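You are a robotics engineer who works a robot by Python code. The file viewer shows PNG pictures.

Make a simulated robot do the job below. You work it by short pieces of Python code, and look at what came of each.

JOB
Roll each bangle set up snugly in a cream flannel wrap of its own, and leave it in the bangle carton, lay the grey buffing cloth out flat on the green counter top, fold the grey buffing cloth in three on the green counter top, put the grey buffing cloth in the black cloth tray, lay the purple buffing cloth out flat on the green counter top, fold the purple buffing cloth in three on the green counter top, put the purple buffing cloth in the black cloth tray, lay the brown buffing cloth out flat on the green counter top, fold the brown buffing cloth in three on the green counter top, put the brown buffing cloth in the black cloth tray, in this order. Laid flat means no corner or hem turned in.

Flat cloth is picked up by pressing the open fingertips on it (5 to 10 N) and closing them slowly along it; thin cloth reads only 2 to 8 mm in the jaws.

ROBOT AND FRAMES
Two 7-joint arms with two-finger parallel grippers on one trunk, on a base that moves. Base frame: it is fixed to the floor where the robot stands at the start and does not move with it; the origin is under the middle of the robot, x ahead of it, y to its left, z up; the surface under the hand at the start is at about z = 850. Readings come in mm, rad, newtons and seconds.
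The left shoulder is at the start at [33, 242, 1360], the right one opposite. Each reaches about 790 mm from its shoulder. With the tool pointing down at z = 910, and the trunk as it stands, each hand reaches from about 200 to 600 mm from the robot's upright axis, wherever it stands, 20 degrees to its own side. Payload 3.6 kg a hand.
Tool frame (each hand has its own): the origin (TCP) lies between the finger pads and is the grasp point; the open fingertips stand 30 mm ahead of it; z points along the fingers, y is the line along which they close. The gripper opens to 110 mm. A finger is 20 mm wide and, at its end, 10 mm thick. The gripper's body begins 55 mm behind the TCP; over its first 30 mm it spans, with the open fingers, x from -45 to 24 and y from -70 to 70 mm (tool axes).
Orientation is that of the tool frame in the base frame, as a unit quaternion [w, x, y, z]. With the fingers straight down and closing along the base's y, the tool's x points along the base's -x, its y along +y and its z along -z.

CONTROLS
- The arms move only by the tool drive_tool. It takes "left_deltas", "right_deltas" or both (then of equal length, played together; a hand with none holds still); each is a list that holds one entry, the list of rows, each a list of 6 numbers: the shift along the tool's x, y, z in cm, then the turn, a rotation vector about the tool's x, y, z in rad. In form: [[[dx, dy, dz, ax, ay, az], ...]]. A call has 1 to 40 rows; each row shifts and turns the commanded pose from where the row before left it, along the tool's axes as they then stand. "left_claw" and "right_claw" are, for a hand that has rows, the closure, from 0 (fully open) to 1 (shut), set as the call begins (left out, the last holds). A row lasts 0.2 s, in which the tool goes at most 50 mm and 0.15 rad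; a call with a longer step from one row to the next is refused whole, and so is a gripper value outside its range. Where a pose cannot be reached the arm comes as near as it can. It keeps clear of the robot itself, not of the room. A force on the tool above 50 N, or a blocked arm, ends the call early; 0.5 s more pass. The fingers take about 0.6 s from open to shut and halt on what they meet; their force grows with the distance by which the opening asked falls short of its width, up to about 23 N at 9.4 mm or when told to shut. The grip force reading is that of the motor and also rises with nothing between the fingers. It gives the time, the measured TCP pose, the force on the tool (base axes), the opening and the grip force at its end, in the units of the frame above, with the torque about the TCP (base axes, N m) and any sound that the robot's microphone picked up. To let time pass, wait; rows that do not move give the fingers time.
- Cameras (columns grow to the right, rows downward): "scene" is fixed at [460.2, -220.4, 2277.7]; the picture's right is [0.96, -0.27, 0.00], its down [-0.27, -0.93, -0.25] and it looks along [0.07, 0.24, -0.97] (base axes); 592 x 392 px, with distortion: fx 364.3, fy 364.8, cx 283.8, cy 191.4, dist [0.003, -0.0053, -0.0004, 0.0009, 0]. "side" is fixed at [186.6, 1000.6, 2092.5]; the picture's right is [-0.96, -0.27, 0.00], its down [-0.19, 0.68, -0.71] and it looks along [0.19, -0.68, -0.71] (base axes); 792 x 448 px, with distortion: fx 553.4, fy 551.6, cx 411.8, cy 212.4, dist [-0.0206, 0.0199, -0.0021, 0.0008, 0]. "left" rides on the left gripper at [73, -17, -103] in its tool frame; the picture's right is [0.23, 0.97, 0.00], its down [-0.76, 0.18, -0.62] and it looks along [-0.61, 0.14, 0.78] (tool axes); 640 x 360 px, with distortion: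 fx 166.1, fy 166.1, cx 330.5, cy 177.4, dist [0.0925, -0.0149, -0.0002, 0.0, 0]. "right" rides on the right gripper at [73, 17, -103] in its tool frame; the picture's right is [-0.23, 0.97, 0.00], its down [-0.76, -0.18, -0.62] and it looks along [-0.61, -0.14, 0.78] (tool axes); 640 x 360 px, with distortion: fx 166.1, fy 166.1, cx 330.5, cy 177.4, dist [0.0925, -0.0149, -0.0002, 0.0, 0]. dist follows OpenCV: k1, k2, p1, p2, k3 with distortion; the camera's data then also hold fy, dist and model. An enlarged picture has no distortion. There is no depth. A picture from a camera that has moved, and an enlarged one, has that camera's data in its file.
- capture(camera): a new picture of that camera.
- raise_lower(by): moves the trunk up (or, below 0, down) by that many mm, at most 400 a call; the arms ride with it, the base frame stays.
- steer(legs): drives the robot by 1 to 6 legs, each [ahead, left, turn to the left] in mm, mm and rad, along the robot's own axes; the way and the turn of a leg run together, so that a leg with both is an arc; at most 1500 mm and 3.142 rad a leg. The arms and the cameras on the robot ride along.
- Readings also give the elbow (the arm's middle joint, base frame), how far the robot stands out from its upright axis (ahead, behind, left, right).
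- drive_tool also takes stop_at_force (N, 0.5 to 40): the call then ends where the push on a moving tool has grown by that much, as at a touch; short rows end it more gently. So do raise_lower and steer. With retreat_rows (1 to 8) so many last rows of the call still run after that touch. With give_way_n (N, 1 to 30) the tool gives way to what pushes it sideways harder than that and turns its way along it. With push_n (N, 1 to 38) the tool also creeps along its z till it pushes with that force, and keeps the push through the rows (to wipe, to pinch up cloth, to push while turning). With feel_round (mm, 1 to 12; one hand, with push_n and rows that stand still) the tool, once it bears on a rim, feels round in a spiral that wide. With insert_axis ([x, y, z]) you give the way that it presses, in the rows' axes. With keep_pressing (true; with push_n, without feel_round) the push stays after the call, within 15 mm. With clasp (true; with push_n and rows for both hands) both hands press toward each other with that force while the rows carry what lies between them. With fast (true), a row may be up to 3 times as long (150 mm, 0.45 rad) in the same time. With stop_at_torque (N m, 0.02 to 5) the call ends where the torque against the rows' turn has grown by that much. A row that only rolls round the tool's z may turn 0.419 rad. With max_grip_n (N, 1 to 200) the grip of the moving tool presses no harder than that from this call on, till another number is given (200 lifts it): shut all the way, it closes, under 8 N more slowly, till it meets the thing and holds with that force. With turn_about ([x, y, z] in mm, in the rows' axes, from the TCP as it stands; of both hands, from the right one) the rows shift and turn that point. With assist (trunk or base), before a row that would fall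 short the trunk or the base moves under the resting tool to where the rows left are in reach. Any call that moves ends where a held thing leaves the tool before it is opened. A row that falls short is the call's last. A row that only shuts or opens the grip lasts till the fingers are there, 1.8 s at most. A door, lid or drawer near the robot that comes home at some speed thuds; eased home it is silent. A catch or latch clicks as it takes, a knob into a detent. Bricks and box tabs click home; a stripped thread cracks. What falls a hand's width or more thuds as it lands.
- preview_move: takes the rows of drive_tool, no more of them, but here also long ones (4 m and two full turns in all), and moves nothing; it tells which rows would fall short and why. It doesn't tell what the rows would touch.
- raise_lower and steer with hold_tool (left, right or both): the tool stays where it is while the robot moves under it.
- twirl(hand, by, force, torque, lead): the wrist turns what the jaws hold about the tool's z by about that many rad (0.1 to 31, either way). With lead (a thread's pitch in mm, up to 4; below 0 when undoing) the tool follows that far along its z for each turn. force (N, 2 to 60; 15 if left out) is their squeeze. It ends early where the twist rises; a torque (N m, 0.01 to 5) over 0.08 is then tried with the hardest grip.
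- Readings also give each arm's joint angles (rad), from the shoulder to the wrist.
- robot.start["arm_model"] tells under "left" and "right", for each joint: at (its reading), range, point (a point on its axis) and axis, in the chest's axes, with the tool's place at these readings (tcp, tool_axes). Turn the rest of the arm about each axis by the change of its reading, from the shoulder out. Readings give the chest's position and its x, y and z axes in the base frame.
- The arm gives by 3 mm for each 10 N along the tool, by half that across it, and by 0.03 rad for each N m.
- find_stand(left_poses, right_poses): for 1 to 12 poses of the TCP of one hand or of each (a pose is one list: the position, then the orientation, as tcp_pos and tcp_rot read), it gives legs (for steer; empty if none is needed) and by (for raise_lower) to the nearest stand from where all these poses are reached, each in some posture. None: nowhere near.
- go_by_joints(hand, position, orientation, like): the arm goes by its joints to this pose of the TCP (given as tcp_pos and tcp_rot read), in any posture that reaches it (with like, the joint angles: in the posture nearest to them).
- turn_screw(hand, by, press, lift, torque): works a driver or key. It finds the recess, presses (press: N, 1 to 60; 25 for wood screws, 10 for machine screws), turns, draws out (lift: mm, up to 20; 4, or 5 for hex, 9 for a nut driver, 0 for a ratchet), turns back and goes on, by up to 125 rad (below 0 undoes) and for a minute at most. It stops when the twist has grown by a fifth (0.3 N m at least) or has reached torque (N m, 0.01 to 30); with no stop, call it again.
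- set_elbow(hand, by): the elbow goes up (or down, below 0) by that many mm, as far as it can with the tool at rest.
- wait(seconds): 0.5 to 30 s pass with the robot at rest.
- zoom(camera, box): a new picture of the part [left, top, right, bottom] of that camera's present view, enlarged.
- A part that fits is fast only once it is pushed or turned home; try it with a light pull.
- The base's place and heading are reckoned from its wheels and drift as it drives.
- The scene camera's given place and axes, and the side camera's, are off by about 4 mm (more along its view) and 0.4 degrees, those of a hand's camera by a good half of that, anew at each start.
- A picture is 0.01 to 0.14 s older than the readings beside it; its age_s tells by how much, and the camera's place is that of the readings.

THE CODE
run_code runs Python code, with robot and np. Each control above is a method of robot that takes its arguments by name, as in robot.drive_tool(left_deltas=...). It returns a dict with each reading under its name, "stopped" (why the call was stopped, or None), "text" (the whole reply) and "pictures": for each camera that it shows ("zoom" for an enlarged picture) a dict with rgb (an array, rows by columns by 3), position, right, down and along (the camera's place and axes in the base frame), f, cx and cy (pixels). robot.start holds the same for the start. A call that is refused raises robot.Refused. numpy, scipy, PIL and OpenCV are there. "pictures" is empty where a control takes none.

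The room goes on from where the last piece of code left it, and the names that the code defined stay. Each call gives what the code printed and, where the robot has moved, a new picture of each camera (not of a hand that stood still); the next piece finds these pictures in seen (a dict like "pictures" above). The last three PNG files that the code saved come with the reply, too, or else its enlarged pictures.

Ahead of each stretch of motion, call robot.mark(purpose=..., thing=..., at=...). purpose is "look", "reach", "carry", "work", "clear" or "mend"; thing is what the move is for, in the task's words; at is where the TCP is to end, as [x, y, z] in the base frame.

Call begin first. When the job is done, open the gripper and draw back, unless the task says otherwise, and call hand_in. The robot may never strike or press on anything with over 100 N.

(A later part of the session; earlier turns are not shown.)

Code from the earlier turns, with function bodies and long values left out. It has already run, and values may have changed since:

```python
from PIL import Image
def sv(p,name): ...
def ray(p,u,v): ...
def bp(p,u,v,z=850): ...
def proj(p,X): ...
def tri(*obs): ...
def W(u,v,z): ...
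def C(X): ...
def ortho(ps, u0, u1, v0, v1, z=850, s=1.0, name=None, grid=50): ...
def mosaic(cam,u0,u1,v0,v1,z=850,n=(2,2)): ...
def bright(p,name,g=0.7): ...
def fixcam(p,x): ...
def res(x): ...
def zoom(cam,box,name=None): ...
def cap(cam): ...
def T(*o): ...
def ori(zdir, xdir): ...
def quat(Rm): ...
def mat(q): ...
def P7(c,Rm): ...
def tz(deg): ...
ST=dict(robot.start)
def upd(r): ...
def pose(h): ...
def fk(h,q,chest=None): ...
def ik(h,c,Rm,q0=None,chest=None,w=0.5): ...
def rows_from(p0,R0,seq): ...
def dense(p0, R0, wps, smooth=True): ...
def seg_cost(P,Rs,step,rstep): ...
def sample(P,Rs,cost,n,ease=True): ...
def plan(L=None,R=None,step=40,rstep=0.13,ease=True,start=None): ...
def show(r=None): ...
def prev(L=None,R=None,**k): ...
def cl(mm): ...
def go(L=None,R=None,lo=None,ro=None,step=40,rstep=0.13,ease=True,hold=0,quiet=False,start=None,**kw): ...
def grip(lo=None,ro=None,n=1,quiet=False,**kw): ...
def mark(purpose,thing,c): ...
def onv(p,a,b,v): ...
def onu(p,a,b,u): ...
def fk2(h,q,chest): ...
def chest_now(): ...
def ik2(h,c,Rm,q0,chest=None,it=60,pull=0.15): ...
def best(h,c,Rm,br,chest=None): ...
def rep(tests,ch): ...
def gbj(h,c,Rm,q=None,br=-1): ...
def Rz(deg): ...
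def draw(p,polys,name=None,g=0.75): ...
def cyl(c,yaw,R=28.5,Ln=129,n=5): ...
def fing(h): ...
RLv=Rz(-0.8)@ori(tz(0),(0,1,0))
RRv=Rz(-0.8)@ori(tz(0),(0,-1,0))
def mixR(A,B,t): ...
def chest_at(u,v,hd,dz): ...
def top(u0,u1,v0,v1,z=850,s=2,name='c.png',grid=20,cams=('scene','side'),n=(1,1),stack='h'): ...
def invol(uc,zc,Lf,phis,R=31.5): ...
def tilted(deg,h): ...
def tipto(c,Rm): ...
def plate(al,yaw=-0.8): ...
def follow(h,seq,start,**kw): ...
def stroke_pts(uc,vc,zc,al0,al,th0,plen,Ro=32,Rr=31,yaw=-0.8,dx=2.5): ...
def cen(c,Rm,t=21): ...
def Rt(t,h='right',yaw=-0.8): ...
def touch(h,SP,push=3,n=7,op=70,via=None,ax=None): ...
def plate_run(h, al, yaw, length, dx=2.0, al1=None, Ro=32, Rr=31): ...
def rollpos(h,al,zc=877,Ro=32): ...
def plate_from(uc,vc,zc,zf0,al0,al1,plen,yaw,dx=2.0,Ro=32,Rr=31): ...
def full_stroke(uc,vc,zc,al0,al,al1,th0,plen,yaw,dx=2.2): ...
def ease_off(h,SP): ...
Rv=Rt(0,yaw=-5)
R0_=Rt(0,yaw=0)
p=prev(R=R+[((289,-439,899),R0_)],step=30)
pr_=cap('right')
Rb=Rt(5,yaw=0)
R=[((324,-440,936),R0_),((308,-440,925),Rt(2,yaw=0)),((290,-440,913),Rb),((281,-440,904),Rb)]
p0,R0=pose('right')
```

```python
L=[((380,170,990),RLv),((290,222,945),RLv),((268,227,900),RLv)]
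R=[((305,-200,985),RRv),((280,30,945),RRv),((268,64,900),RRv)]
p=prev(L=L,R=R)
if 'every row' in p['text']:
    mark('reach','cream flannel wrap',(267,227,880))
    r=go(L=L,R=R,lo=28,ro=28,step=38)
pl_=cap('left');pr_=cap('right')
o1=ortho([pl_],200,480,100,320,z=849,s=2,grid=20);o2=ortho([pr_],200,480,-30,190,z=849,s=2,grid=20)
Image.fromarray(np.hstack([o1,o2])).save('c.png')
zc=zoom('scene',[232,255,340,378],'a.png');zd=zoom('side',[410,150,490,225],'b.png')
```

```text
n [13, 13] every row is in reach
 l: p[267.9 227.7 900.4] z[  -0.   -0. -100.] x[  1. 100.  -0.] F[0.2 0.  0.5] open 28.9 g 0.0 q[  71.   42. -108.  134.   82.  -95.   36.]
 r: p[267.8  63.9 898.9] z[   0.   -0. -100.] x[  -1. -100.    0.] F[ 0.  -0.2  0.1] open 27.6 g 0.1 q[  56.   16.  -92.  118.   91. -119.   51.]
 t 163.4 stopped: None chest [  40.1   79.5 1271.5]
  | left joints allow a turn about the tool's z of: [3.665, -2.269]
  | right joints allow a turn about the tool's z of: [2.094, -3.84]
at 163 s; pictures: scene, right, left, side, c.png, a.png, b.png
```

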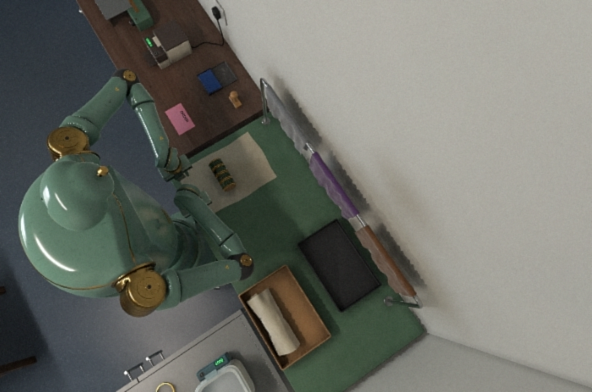

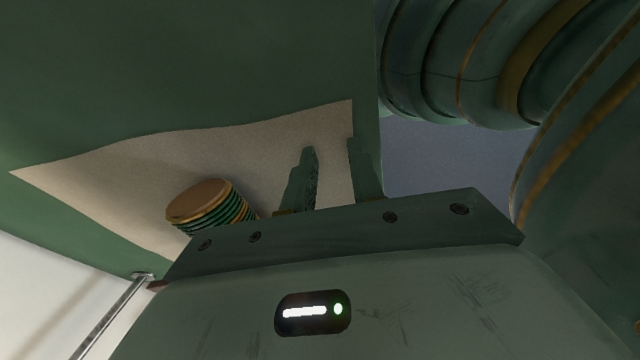

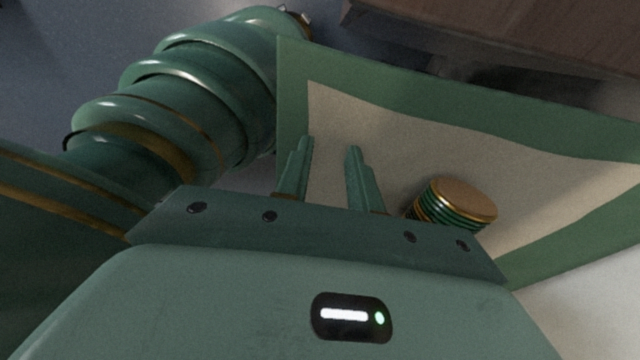

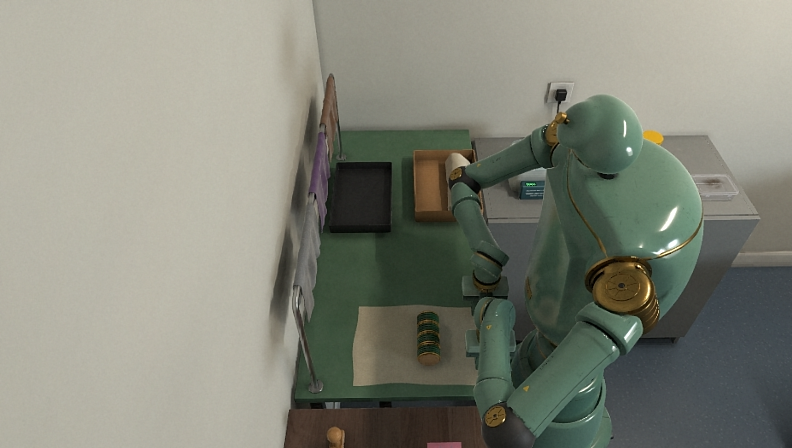

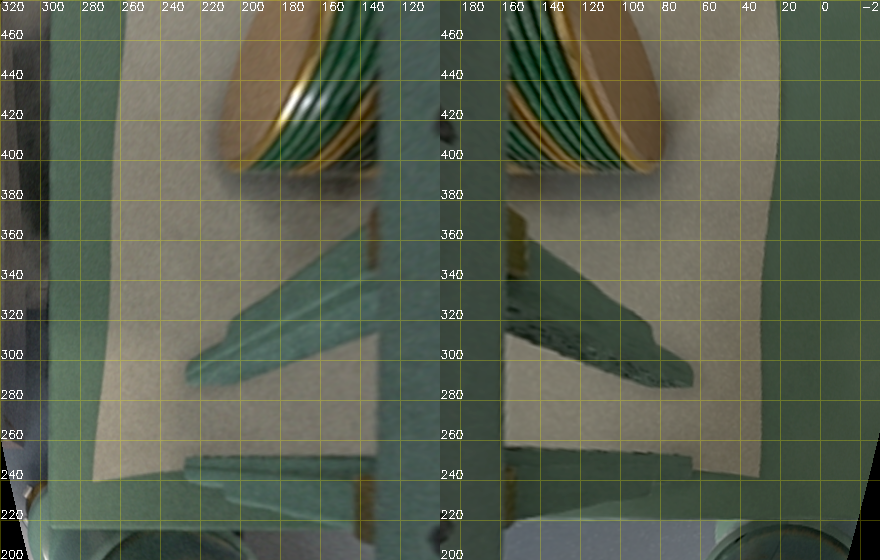

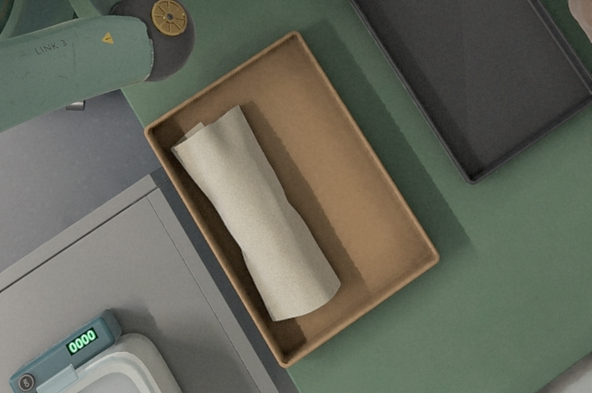

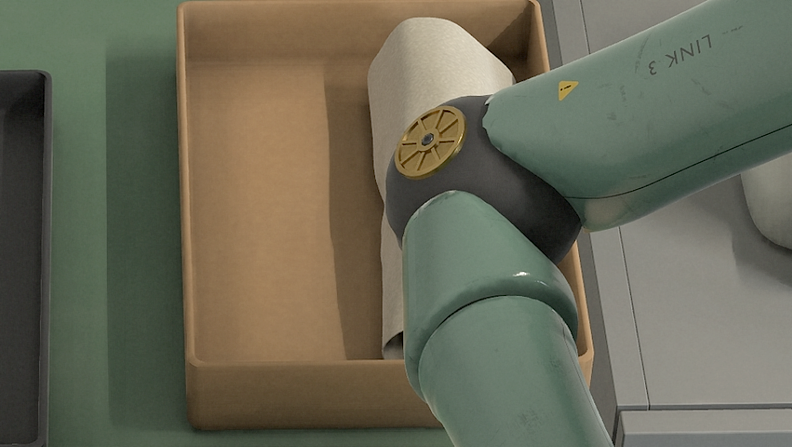

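```python
r=go(L=[((266,227,880),RLv)],R=[((266,64,881),RRv)],step=7,hold=7,push_n=7)
r=grip(lo=0,ro=0,n=5,push_n=7,max_grip_n=200)
zL=zoom('left',[230,50,430,210],'a.png');zR=zoom('right',[230,50,430,210],'b.png')
top(330,620,10,290,z=880,s=2,cams=('scene','side'))
```

```text
l: p[265.5 226.3 878.8] z[  -0.   -0. -100.] x[  2. 100.  -0.] F[-0.2 -0.7  7.8] open 26.1 g 0.5 q[  68.   41. -109.  131.   78.  -93.   35.]
 r: p[266.   63.9 877.9] z[  -0.   -1. -100.] x[  -1. -100.    1.] F[-0.  -1.1  7.7] open 27.6 g 0.1 q[  53.   16.  -93.  116.   87. -116.   48.]
 t 166.5 stopped: None chest [  39.5   79.2 1271.5]
  | left joints allow a turn about the tool's z of: [3.84, -2.443]
  | right joints allow a turn about the tool's z of: [2.094, -3.84]
 l: p[265.4 226.4 878.8] z[   0.    0. -100.] x[  2. 100.   0.] F[0.3 1.1 8. ] open 2.0 g 19.0 q[  68.   41. -109.  131.   78.  -94.   35.]
 r: p[265.2  64.3 878. ] z[   0.    0. -100.] x[  -2. -100.   -0.] F[0.2 1.1 7.2] open 2.2 g 4.1 q[  53.   17.  -93.  116.   86. -116.   48.]
 t 172.5 stopped: None chest [  39.4   79.5 1271.5]
  | left joints allow a turn about the tool's z of: [3.84, -2.443]
  | right joints allow a turn about the tool's z of: [2.094, -3.84]
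at 173 s; pictures: scene, right, left, side, a.png, b.png, c.png
```

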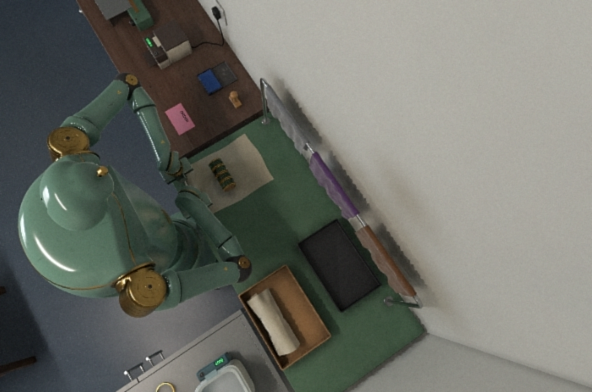

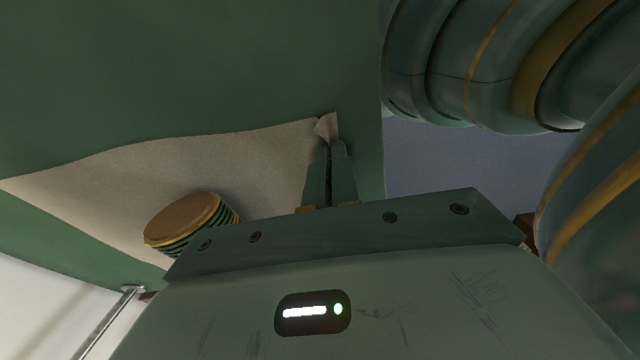

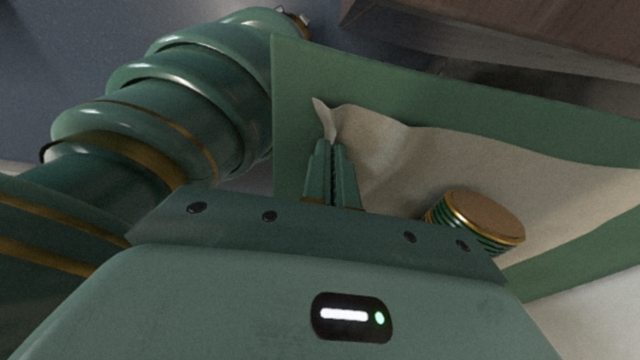

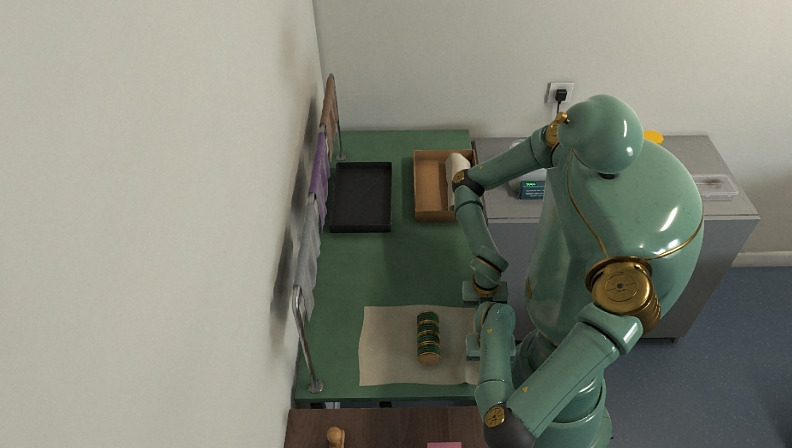

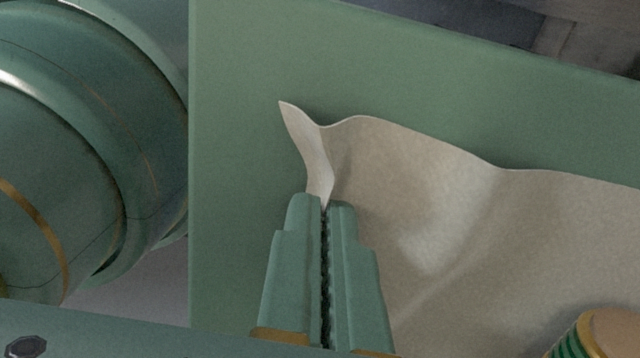

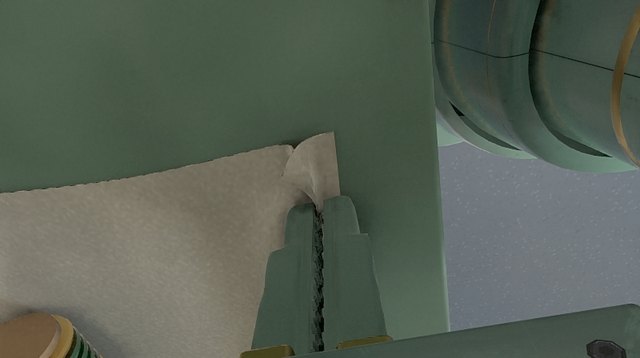

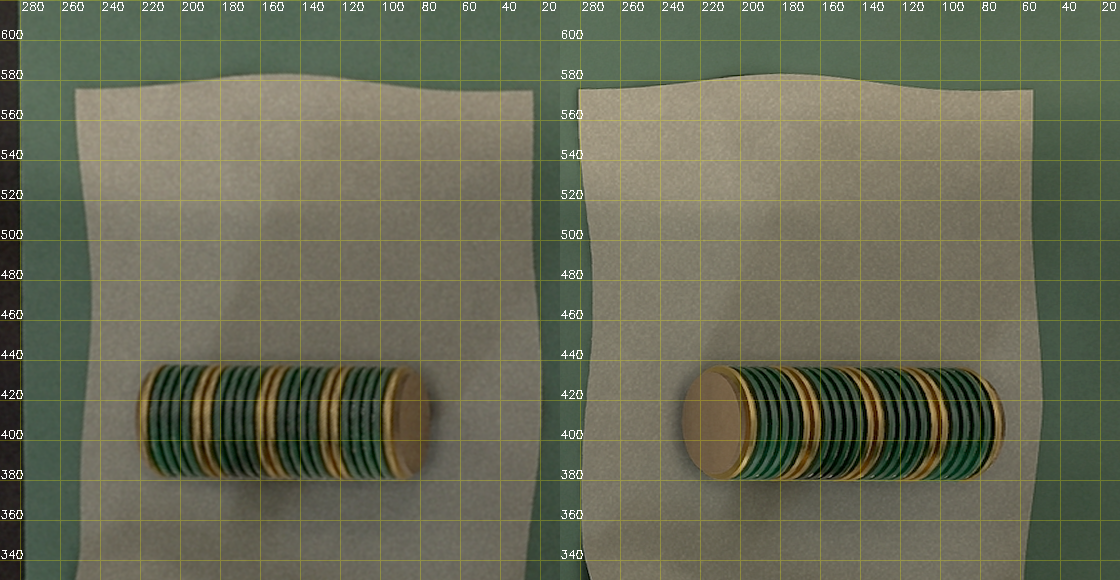

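```python
phis=[10,25,45,65,85,105,125,145,165,180]
path=[(a,b,-t) for (a,b),t in zip(invol(406,879.5,136,phis),[0,0,0,0,0,2,4,6,8,9])]+[(445,905,-10)]
L=[tipto((a,226,b),tilted(t,'left')) for a,b,t in path];R=[tipto((a,65.5,b),tilted(t,'right')) for a,b,t in path]
p=prev(L=L,R=R,step=17)
if 'every row' in p['text']:
    mark('work','cream flannel wrap',L[-1][0])
    r=go(L=L,R=R,step=17)
zL=zoom('left',[200,40,460,220],'a.png');zR=zoom('right',[200,40,460,220],'b.png');zs=zoom('side',[340,290,500,400],'c.png')
```

```text
n [18, 18] every row is in reach
 l: p[451.1 227.6 932.1] z[-17.   0. -99.] x[  1. 100.   0.] F[0.4 0.1 0.4] open 2.0 g 18.6 q[ 80.  32. -96.  92. 115. -97.   0.]
 r: p[450.8  65.6 931.9] z[-17.   0. -98.] x[  -1. -100.    0.] F[ 0.1 -0.   0.1] open 2.1 g 4.6 q[  65.    8.  -75.   77.  109. -119.   16.]
 t 176.5 stopped: None chest [  40.3   79.4 1271.6]
  | left joints allow a turn about the tool's z of: [3.142, -3.491]
  | right joints allow a turn about the tool's z of: [3.316, -3.491]
at 177 s; pictures: scene, right, left, side, a.png, b.png, c.png
```

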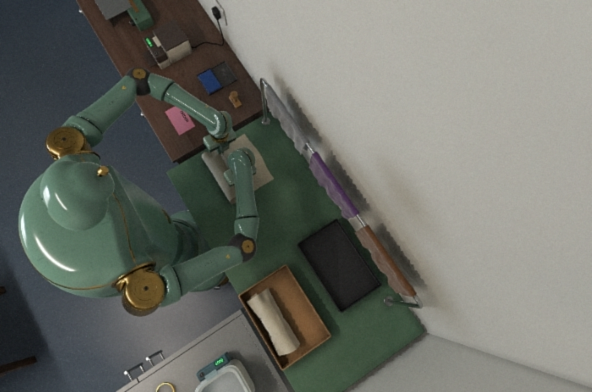

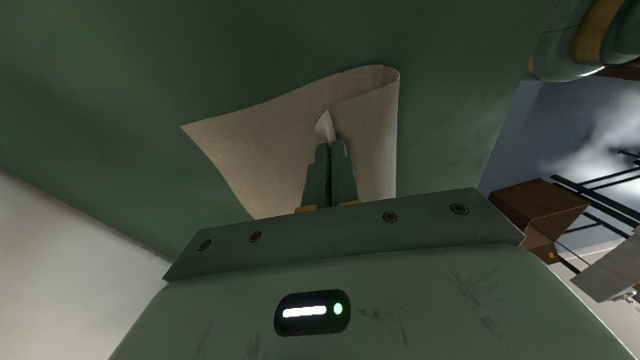

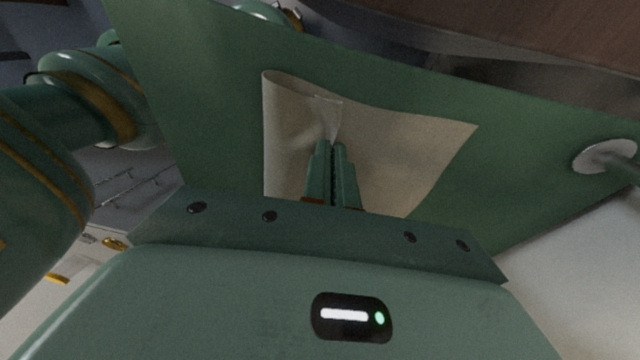

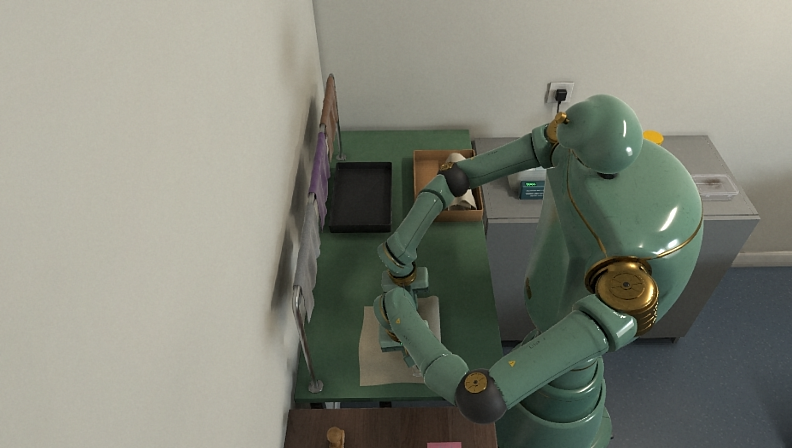

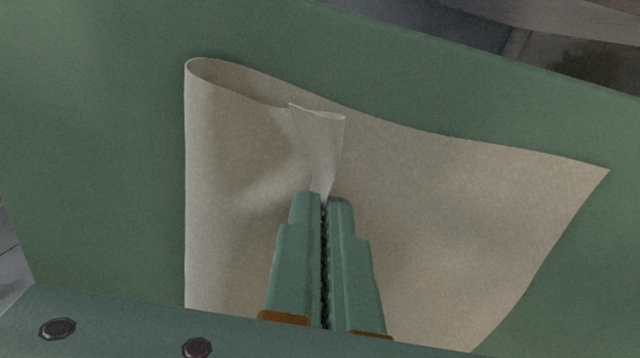

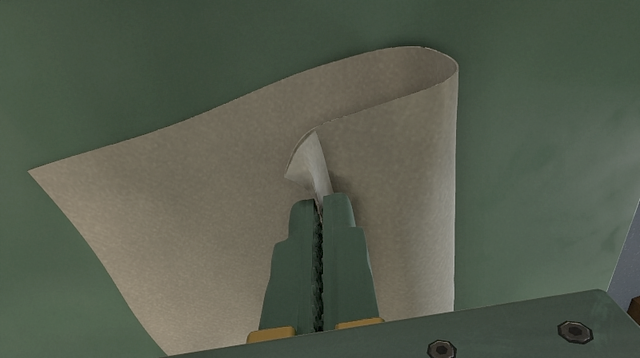

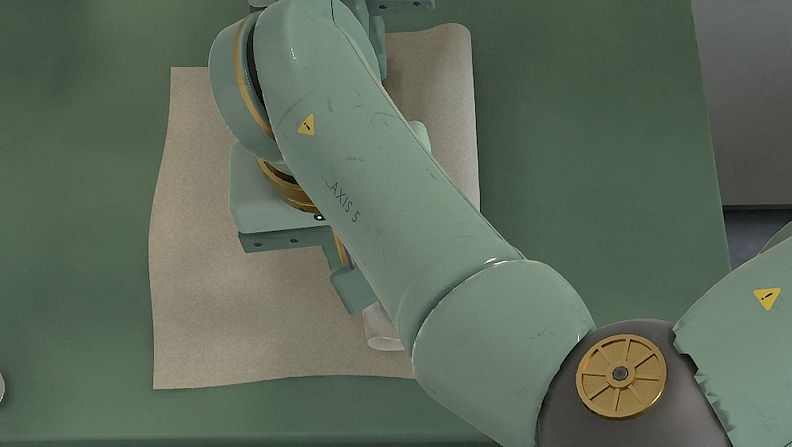

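```python
print(C(bp(zR,456,200,882)),C(bp(zL,185,200,882)))
mark('clear','cream flannel wrap',(470,226,935))
L=[tipto((458,226,902),tilted(-6,'left')),tipto((474,228,903),RLv)];R=[tipto((458,65,902),tilted(-6,'right')),tipto((474,63,903),RRv)]
r=go(L=L,R=R,lo=26,ro=26,step=6,quiet=True)
RPl=plate(38,-0.8)
L=[((468,222,975),mixR(RLv,RPl,.1)),((430,180,980),mixR(RLv,RPl,.55)),((385,152,955),RPl)]
R=[((470,30,975),RRv),((462,-30,985),RRv),((455,-45,985),RRv)]
p=prev(L=L,R=R)
if 'every row' in p['text']:
    mark('reach','green bangle set in its wrap',(385,152,935))
    r=go(L=L,R=R,lo=80,ro=88)
zL=zoom('left',[200,60,480,220],'b.png');zR=zoom('right',[260,90,440,210],'a.png');top(330,620,10,290,z=880,s=3,cams=('scene',))
```

```text
[374.3  91.2 882. ] [373.5 202.6 882. ]
n [15, 15] every row is in reach
 l: p[385.2 151.8 954.4] z[ 79.  -1. -61.] x[61. -1. 79.] F[-0.   0.3  1.2] open 79.8 g 0.0 q[  83.   17. -126.  129.   55. -124.  -10.]
 r: p[455.1 -44.7 986.6] z[  -0.    0. -100.] x[  -1. -100.   -0.] F[-0.1 -0.1  0.1] open 88.0 g 0.1 q[  68.   30.  -72.  102.  109. -121.   18.]
 t 181.6 stopped: None chest [  40.1   79.4 1271.6]
  | left joints allow a turn about the tool's z of: [3.142, -5.061]
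  | right joints allow a turn about the tool's z of: [2.793, -3.665]
at 182 s; pictures: scene, right, left, side, b.png, a.png, c.png
```

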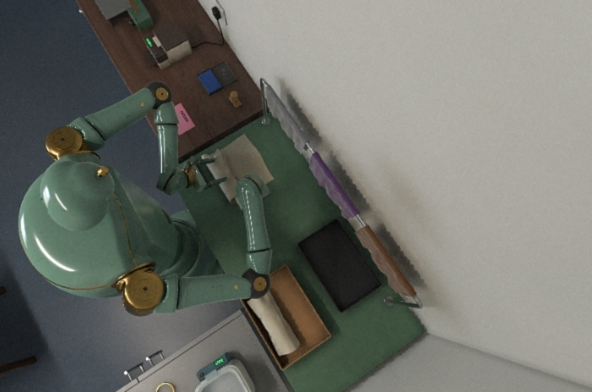

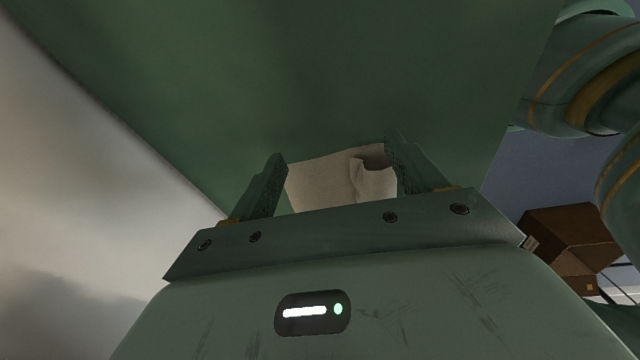

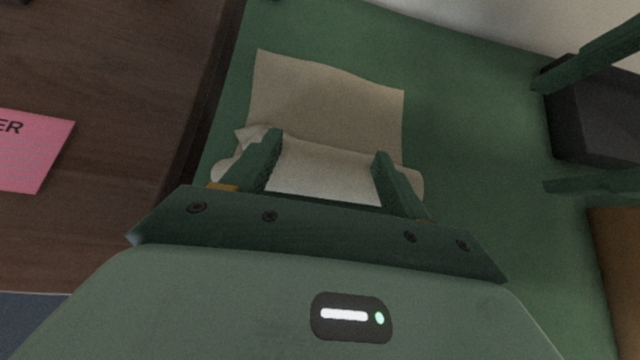

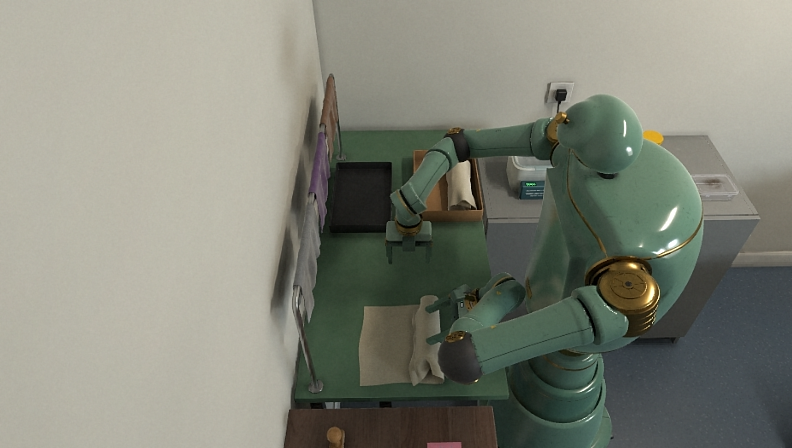

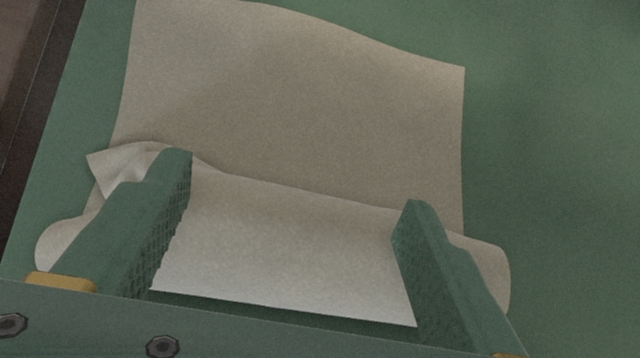

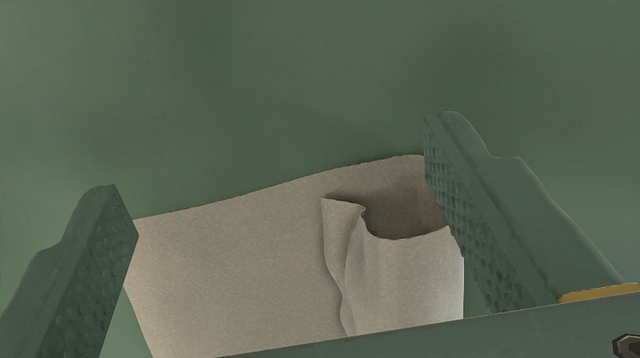

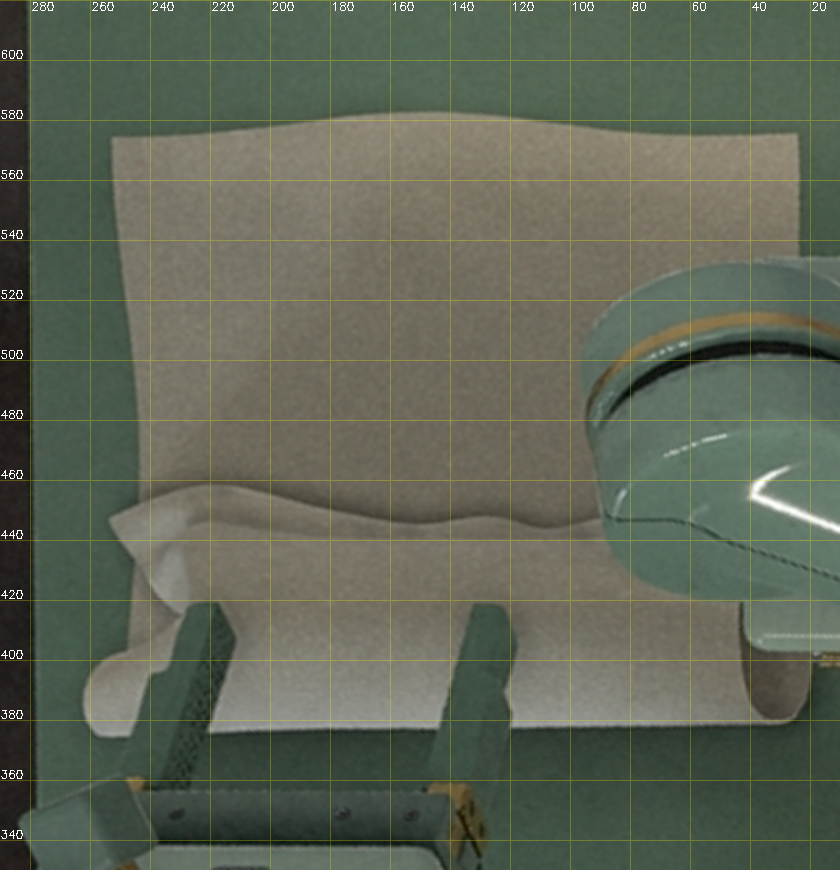

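```python
SP=full_stroke(406,148,877,36,33,47,8,40,0,dx=2.0)
print(len(SP))
p=prev(L=[(SP[0][0]+[0,0,9],SP[0][1])]+SP[::3])
if 'every row' in p['text']:
    mark('work','green bangle set in its wrap',SP[-1][0])
    touch('left',SP,push=5,n=7,op=80,ax=[-0.81,0,0.59])
    off=pose('left')[0]-SP[0][0]
    if abs(off[2])<4.5:
        r=follow('left',SP[1:],SP[0],push_n=5,insert_axis=[-1,0,0]);print('offset',pose('left')[0]-SP[-1][0],rollpos('left',47,877))
zL=zoom('left',[200,60,480,220],'b.png');zR=zoom('right',[260,90,440,210],'a.png');top(330,620,10,290,z=880,s=2,cams=('scene','side'))
```

```text
32
n [5] every row is in reach
 l: p[393.2 148.2 933.5] z[ 81.   0. -59.] x[59. -1. 81.] F[ 0.3 -0.4  5.3] open 79.7 g 0.1 q[  81.   15. -128.  124.   52. -123.  -10.]
 r: p[455.1 -44.9 986.5] z[  -0.    0. -100.] x[  -1. -100.   -0.] F[0.1 0.1 0. ] open 88.0 g 0.1 q[  68.   30.  -72.  102.  109. -121.   18.]
 t 184.0 stopped: None chest [  39.9   79.3 1271.6]
  | left joints allow a turn about the tool's z of: [3.142, -5.236]
offset [-0.1  0.2 -0. ]
 l: p[488.4 147.3 882.8] z[ 66.   0. -75.] x[75. -1. 66.] F[-3.9  0.6 19.6] open 79.8 g 0.0 q[  88.   13. -130.  101.   48.  -78.  -36.]
 r: p[454.2 -45.1 986.3] z[  -0.    0. -100.] x[  -1. -100.   -0.] F[ 0.1 -0.   0.2] open 88.0 g 0.0 q[  68.   30.  -72.  102.  109. -121.   18.]
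 t 190.6 stopped: None chest [  38.4   79.1 1271.8]
  | left joints allow a turn about the tool's z of: [2.618, -5.236]
offset [-17.2  -0.7 -14.4] (np.float64(436.39701319805744), np.float64(-31.235134343410074))
at 191 s; pictures: scene, left, side, b.png, a.png, c.png
```

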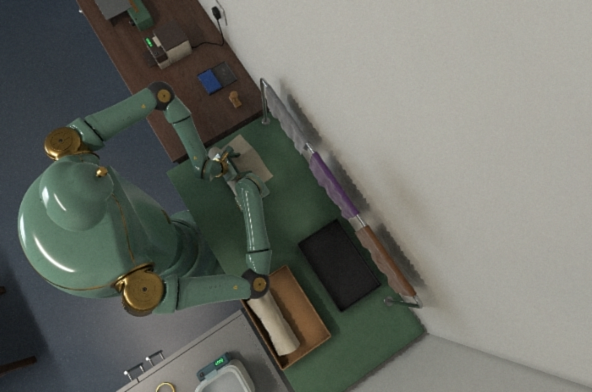

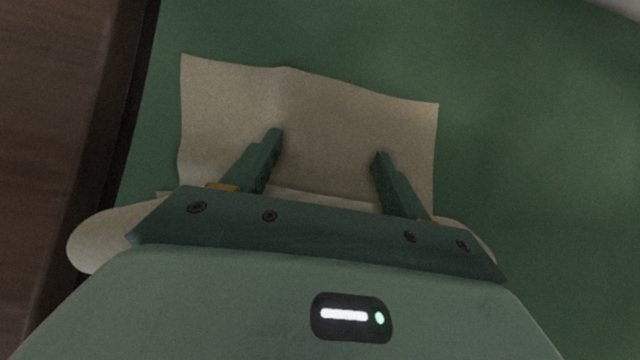

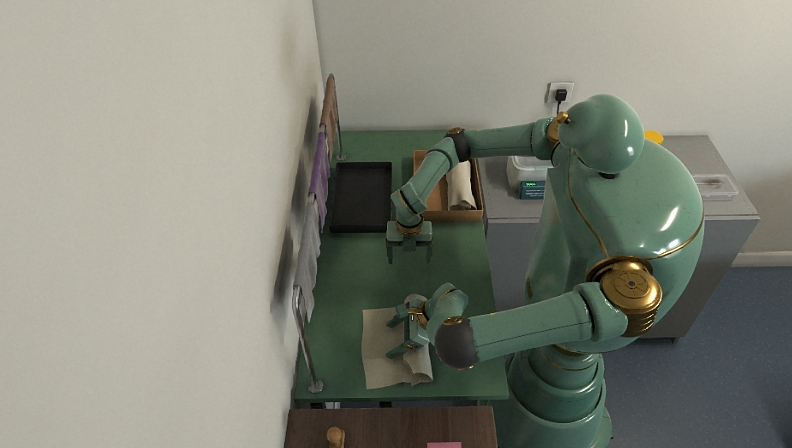

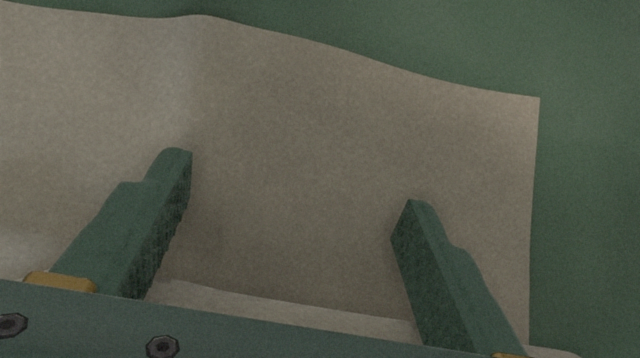

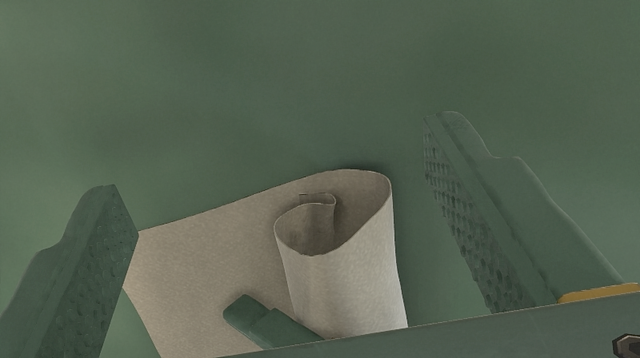

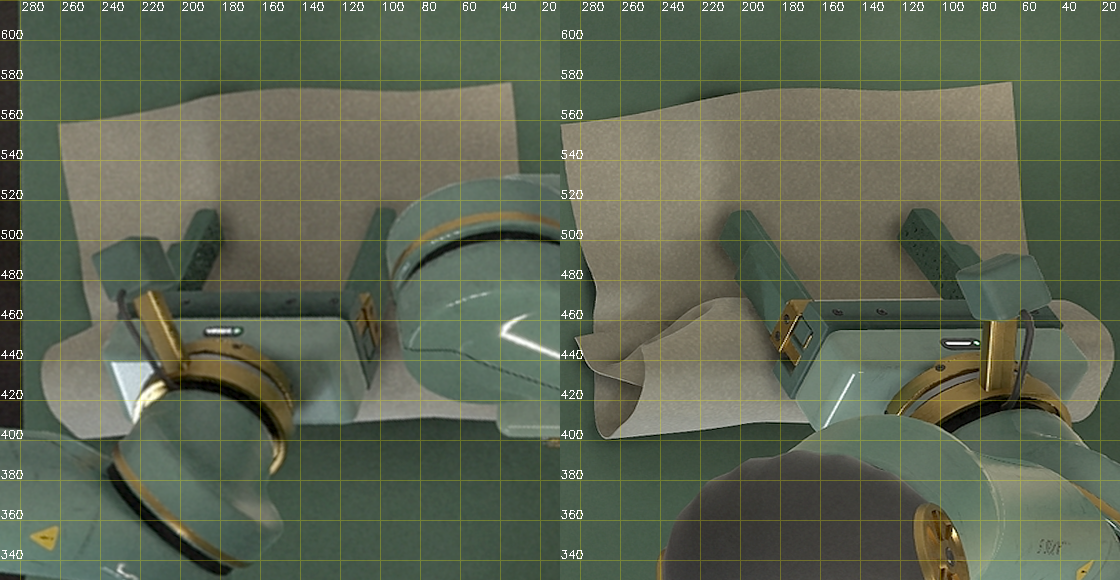

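```python
SP=full_stroke(437,149,877,34,32,40,10,38,2)
p0,R0=pose('left')
go(L=[(p0+np.array([0.1,0,1.])*9,R0)],step=1.5,ease=False,quiet=True)
r=go(L=[(p0+[0,0,24],mixR(R0,SP[0][1],.3)),(SP[0][0]+[14,0,15],SP[0][1]),(SP[0][0]+[0,0,13],SP[0][1])],step=16)
zL=zoom('left',[200,60,480,220],'b.png');zR=zoom('right',[260,90,440,210],'a.png');top(330,620,10,290,z=880,s=2,cams=('scene','side'))
```

```text
l: p[424.7 148.7 946.3] z[ 83.   3. -56.] x[56.  2. 83.] F[0.1 0.1 0.8] open 79.8 g 0.0 q[  81.   17. -124.  121.   50. -120.  -14.]
 r: p[455.4 -44.9 985.8] z[  -0.    0. -100.] x[  -1. -100.   -0.] F[-0.1  0.   0.1] open 88.0 g 0.0 q[  68.   30.  -72.  102.  109. -121.   18.]
 t 194.4 stopped: None chest [  40.2   79.1 1271.5]
  | left joints allow a turn about the tool's z of: [3.142, -5.061]
at 194 s; pictures: scene, left, side, b.png, a.png, c.png
```

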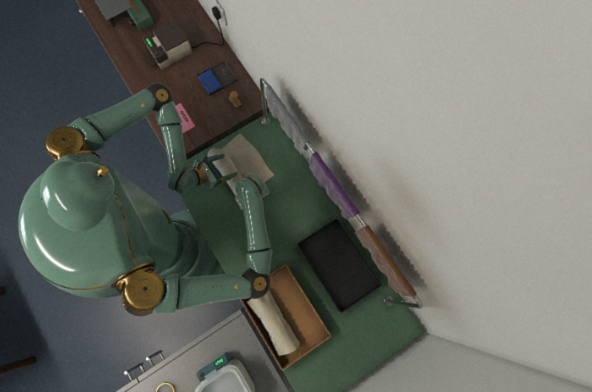

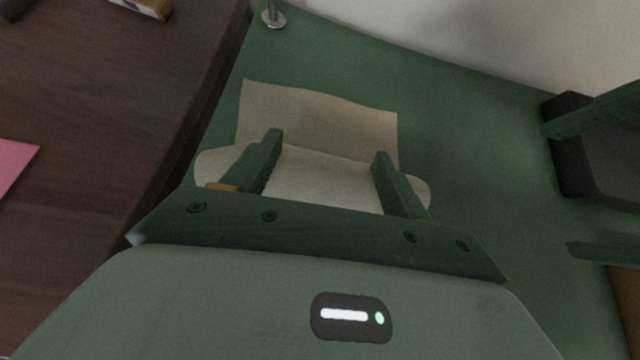

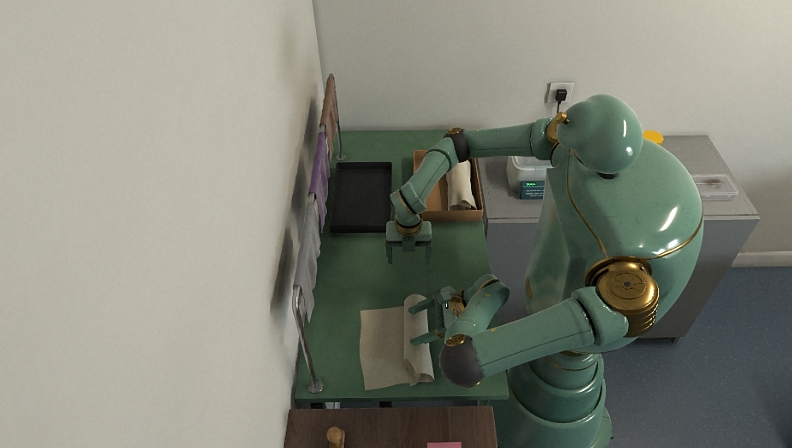

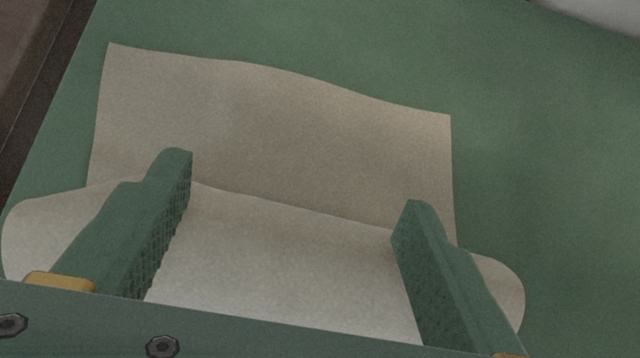

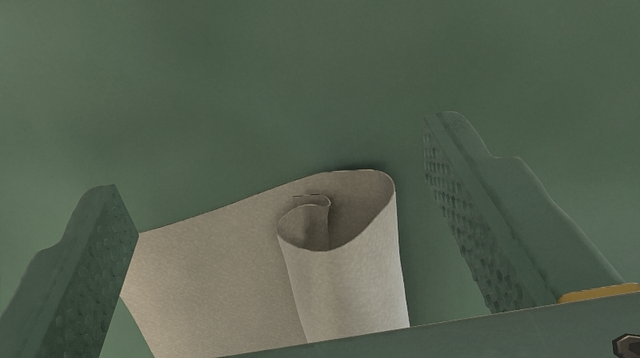

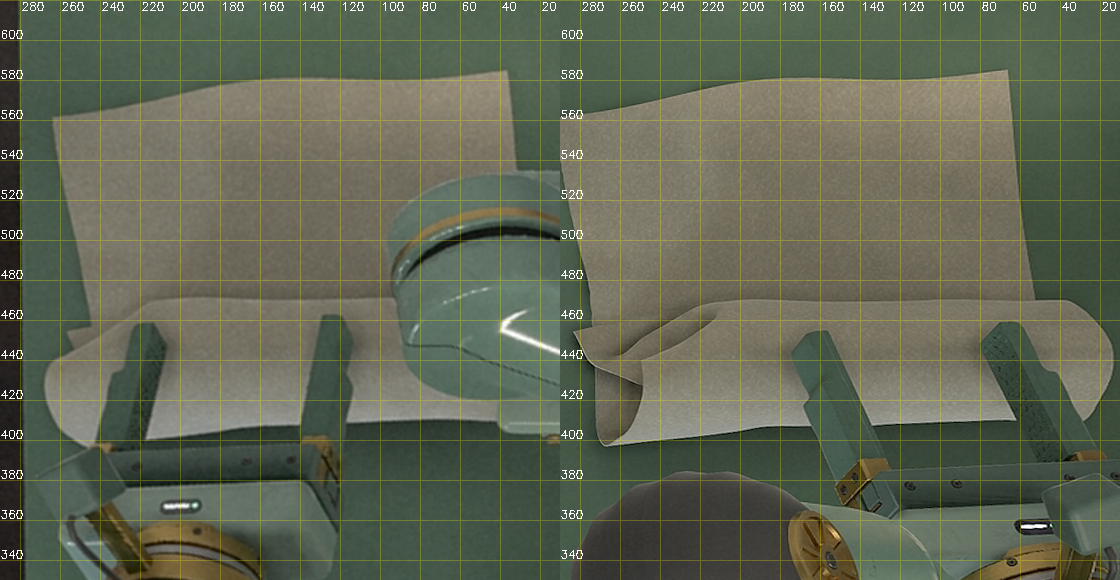

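```python
SP=full_stroke(436,149,877,33,31,34,10,35,3.5)
mark('work','green bangle set in its wrap',SP[-1][0])
touch('left',SP,push=5,n=7,op=80,ax=[-0.84,0,0.54])
off=pose('left')[0]-SP[0][0]
if abs(off[2])<4.5:
    r=follow('left',SP[1:],SP[0],push_n=5,insert_axis=[-1,0,0]);print('offset',pose('left')[0]-SP[-1][0],rollpos('left',34,877))
zL=zoom('left',[200,60,480,220],'b.png');zR=zoom('right',[260,90,440,210],'a.png');top(330,620,10,290,z=880,s=2,cams=('scene','side'))
```

```text
l: p[422.5 148.1 932.4] z[ 84.   5. -54.] x[54.  3. 84.] F[ 0.3 -0.3  4.5] open 79.7 g 0.0 q[  78.   16. -125.  118.   49. -123.  -12.]
 r: p[455.2 -44.9 985.8] z[  -0.    0. -100.] x[  -1. -100.   -0.] F[-0.2 -0.2  0. ] open 88.0 g 0.0 q[  68.   30.  -72.  102.  109. -121.   18.]
 t 196.7 stopped: None chest [  39.9   79.1 1271.5]
  | left joints allow a turn about the tool's z of: [3.142, -5.061]
offset [-0.6 -0.1 -0. ]
 l: p[509.  153.2 902.4] z[ 83.   5. -56.] x[56.  3. 83.] F[1.7 1.  8. ] open 79.7 g 0.1 q[  83.   14. -128.  101.   40.  -95.  -25.]
 r: p[455.2 -44.8 985.7] z[  -0.    0. -100.] x[  -1. -100.   -0.] F[0. 0. 0.] open 88.0 g 0.1 q[  68.   30.  -72.  102.  109. -121.   18.]
 t 201.6 stopped: None chest [  40.    79.2 1271.5]
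  | left joints allow a turn about the tool's z of: [2.793, -5.061]
offset [-3.8 -0.4 -5.8] (np.float64(471.50608091882197), np.float64(-16.84495276826177))
at 202 s; pictures: scene, left, side, b.png, a.png, c.png
```

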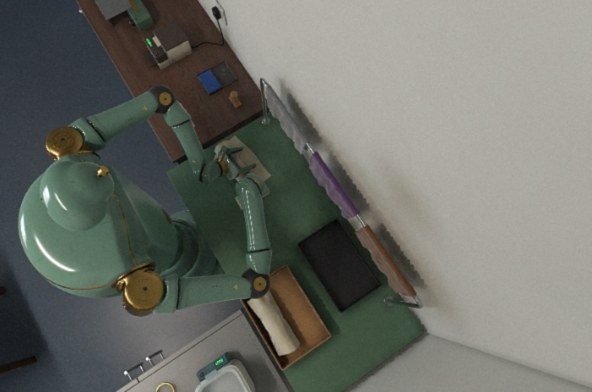

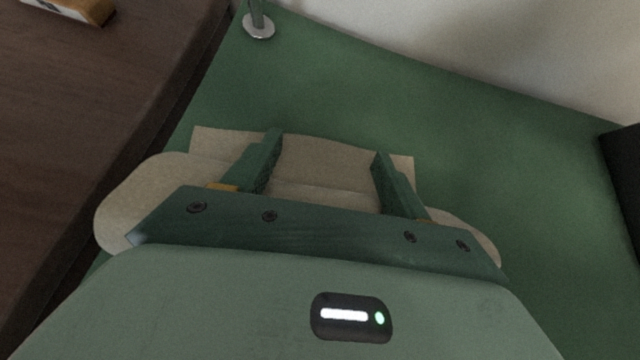

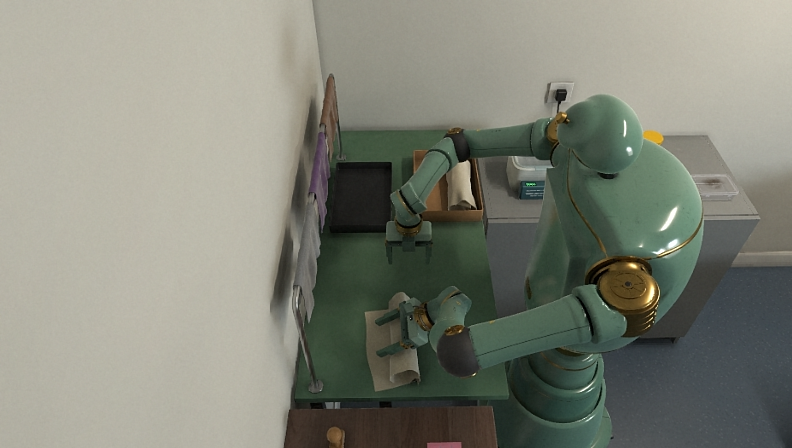

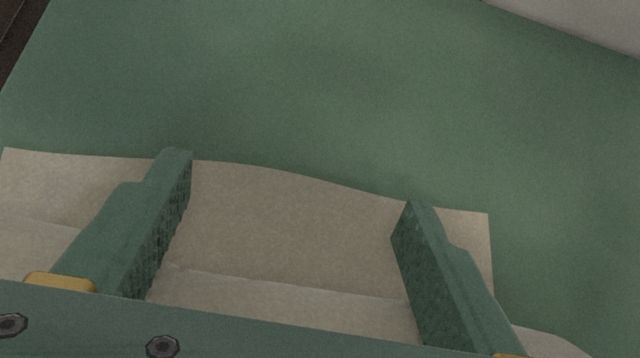

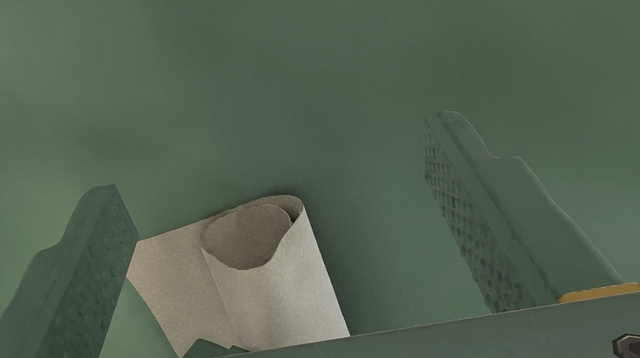

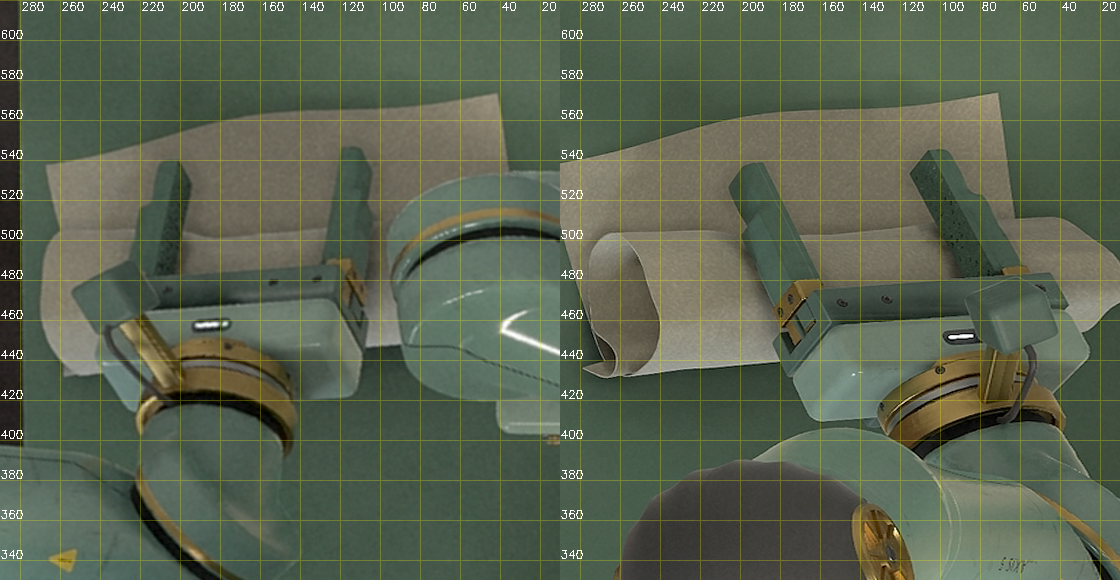

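```python
SP=full_stroke(471,152,877.5,33,31,34,10,35,6)
ease_off('left',SP)
zs2=zoom('scene',[205,120,285,210]);ortho([zs2],380,600,10,290,z=880,s=3,grid=20,name='c.png');zd=zoom('side',[350,285,440,400]);ortho([zd],380,600,10,290,z=880,s=3,grid=20,name='a.png');
```

```text
at 205 s; pictures: scene, left, side, c.png, a.png
```

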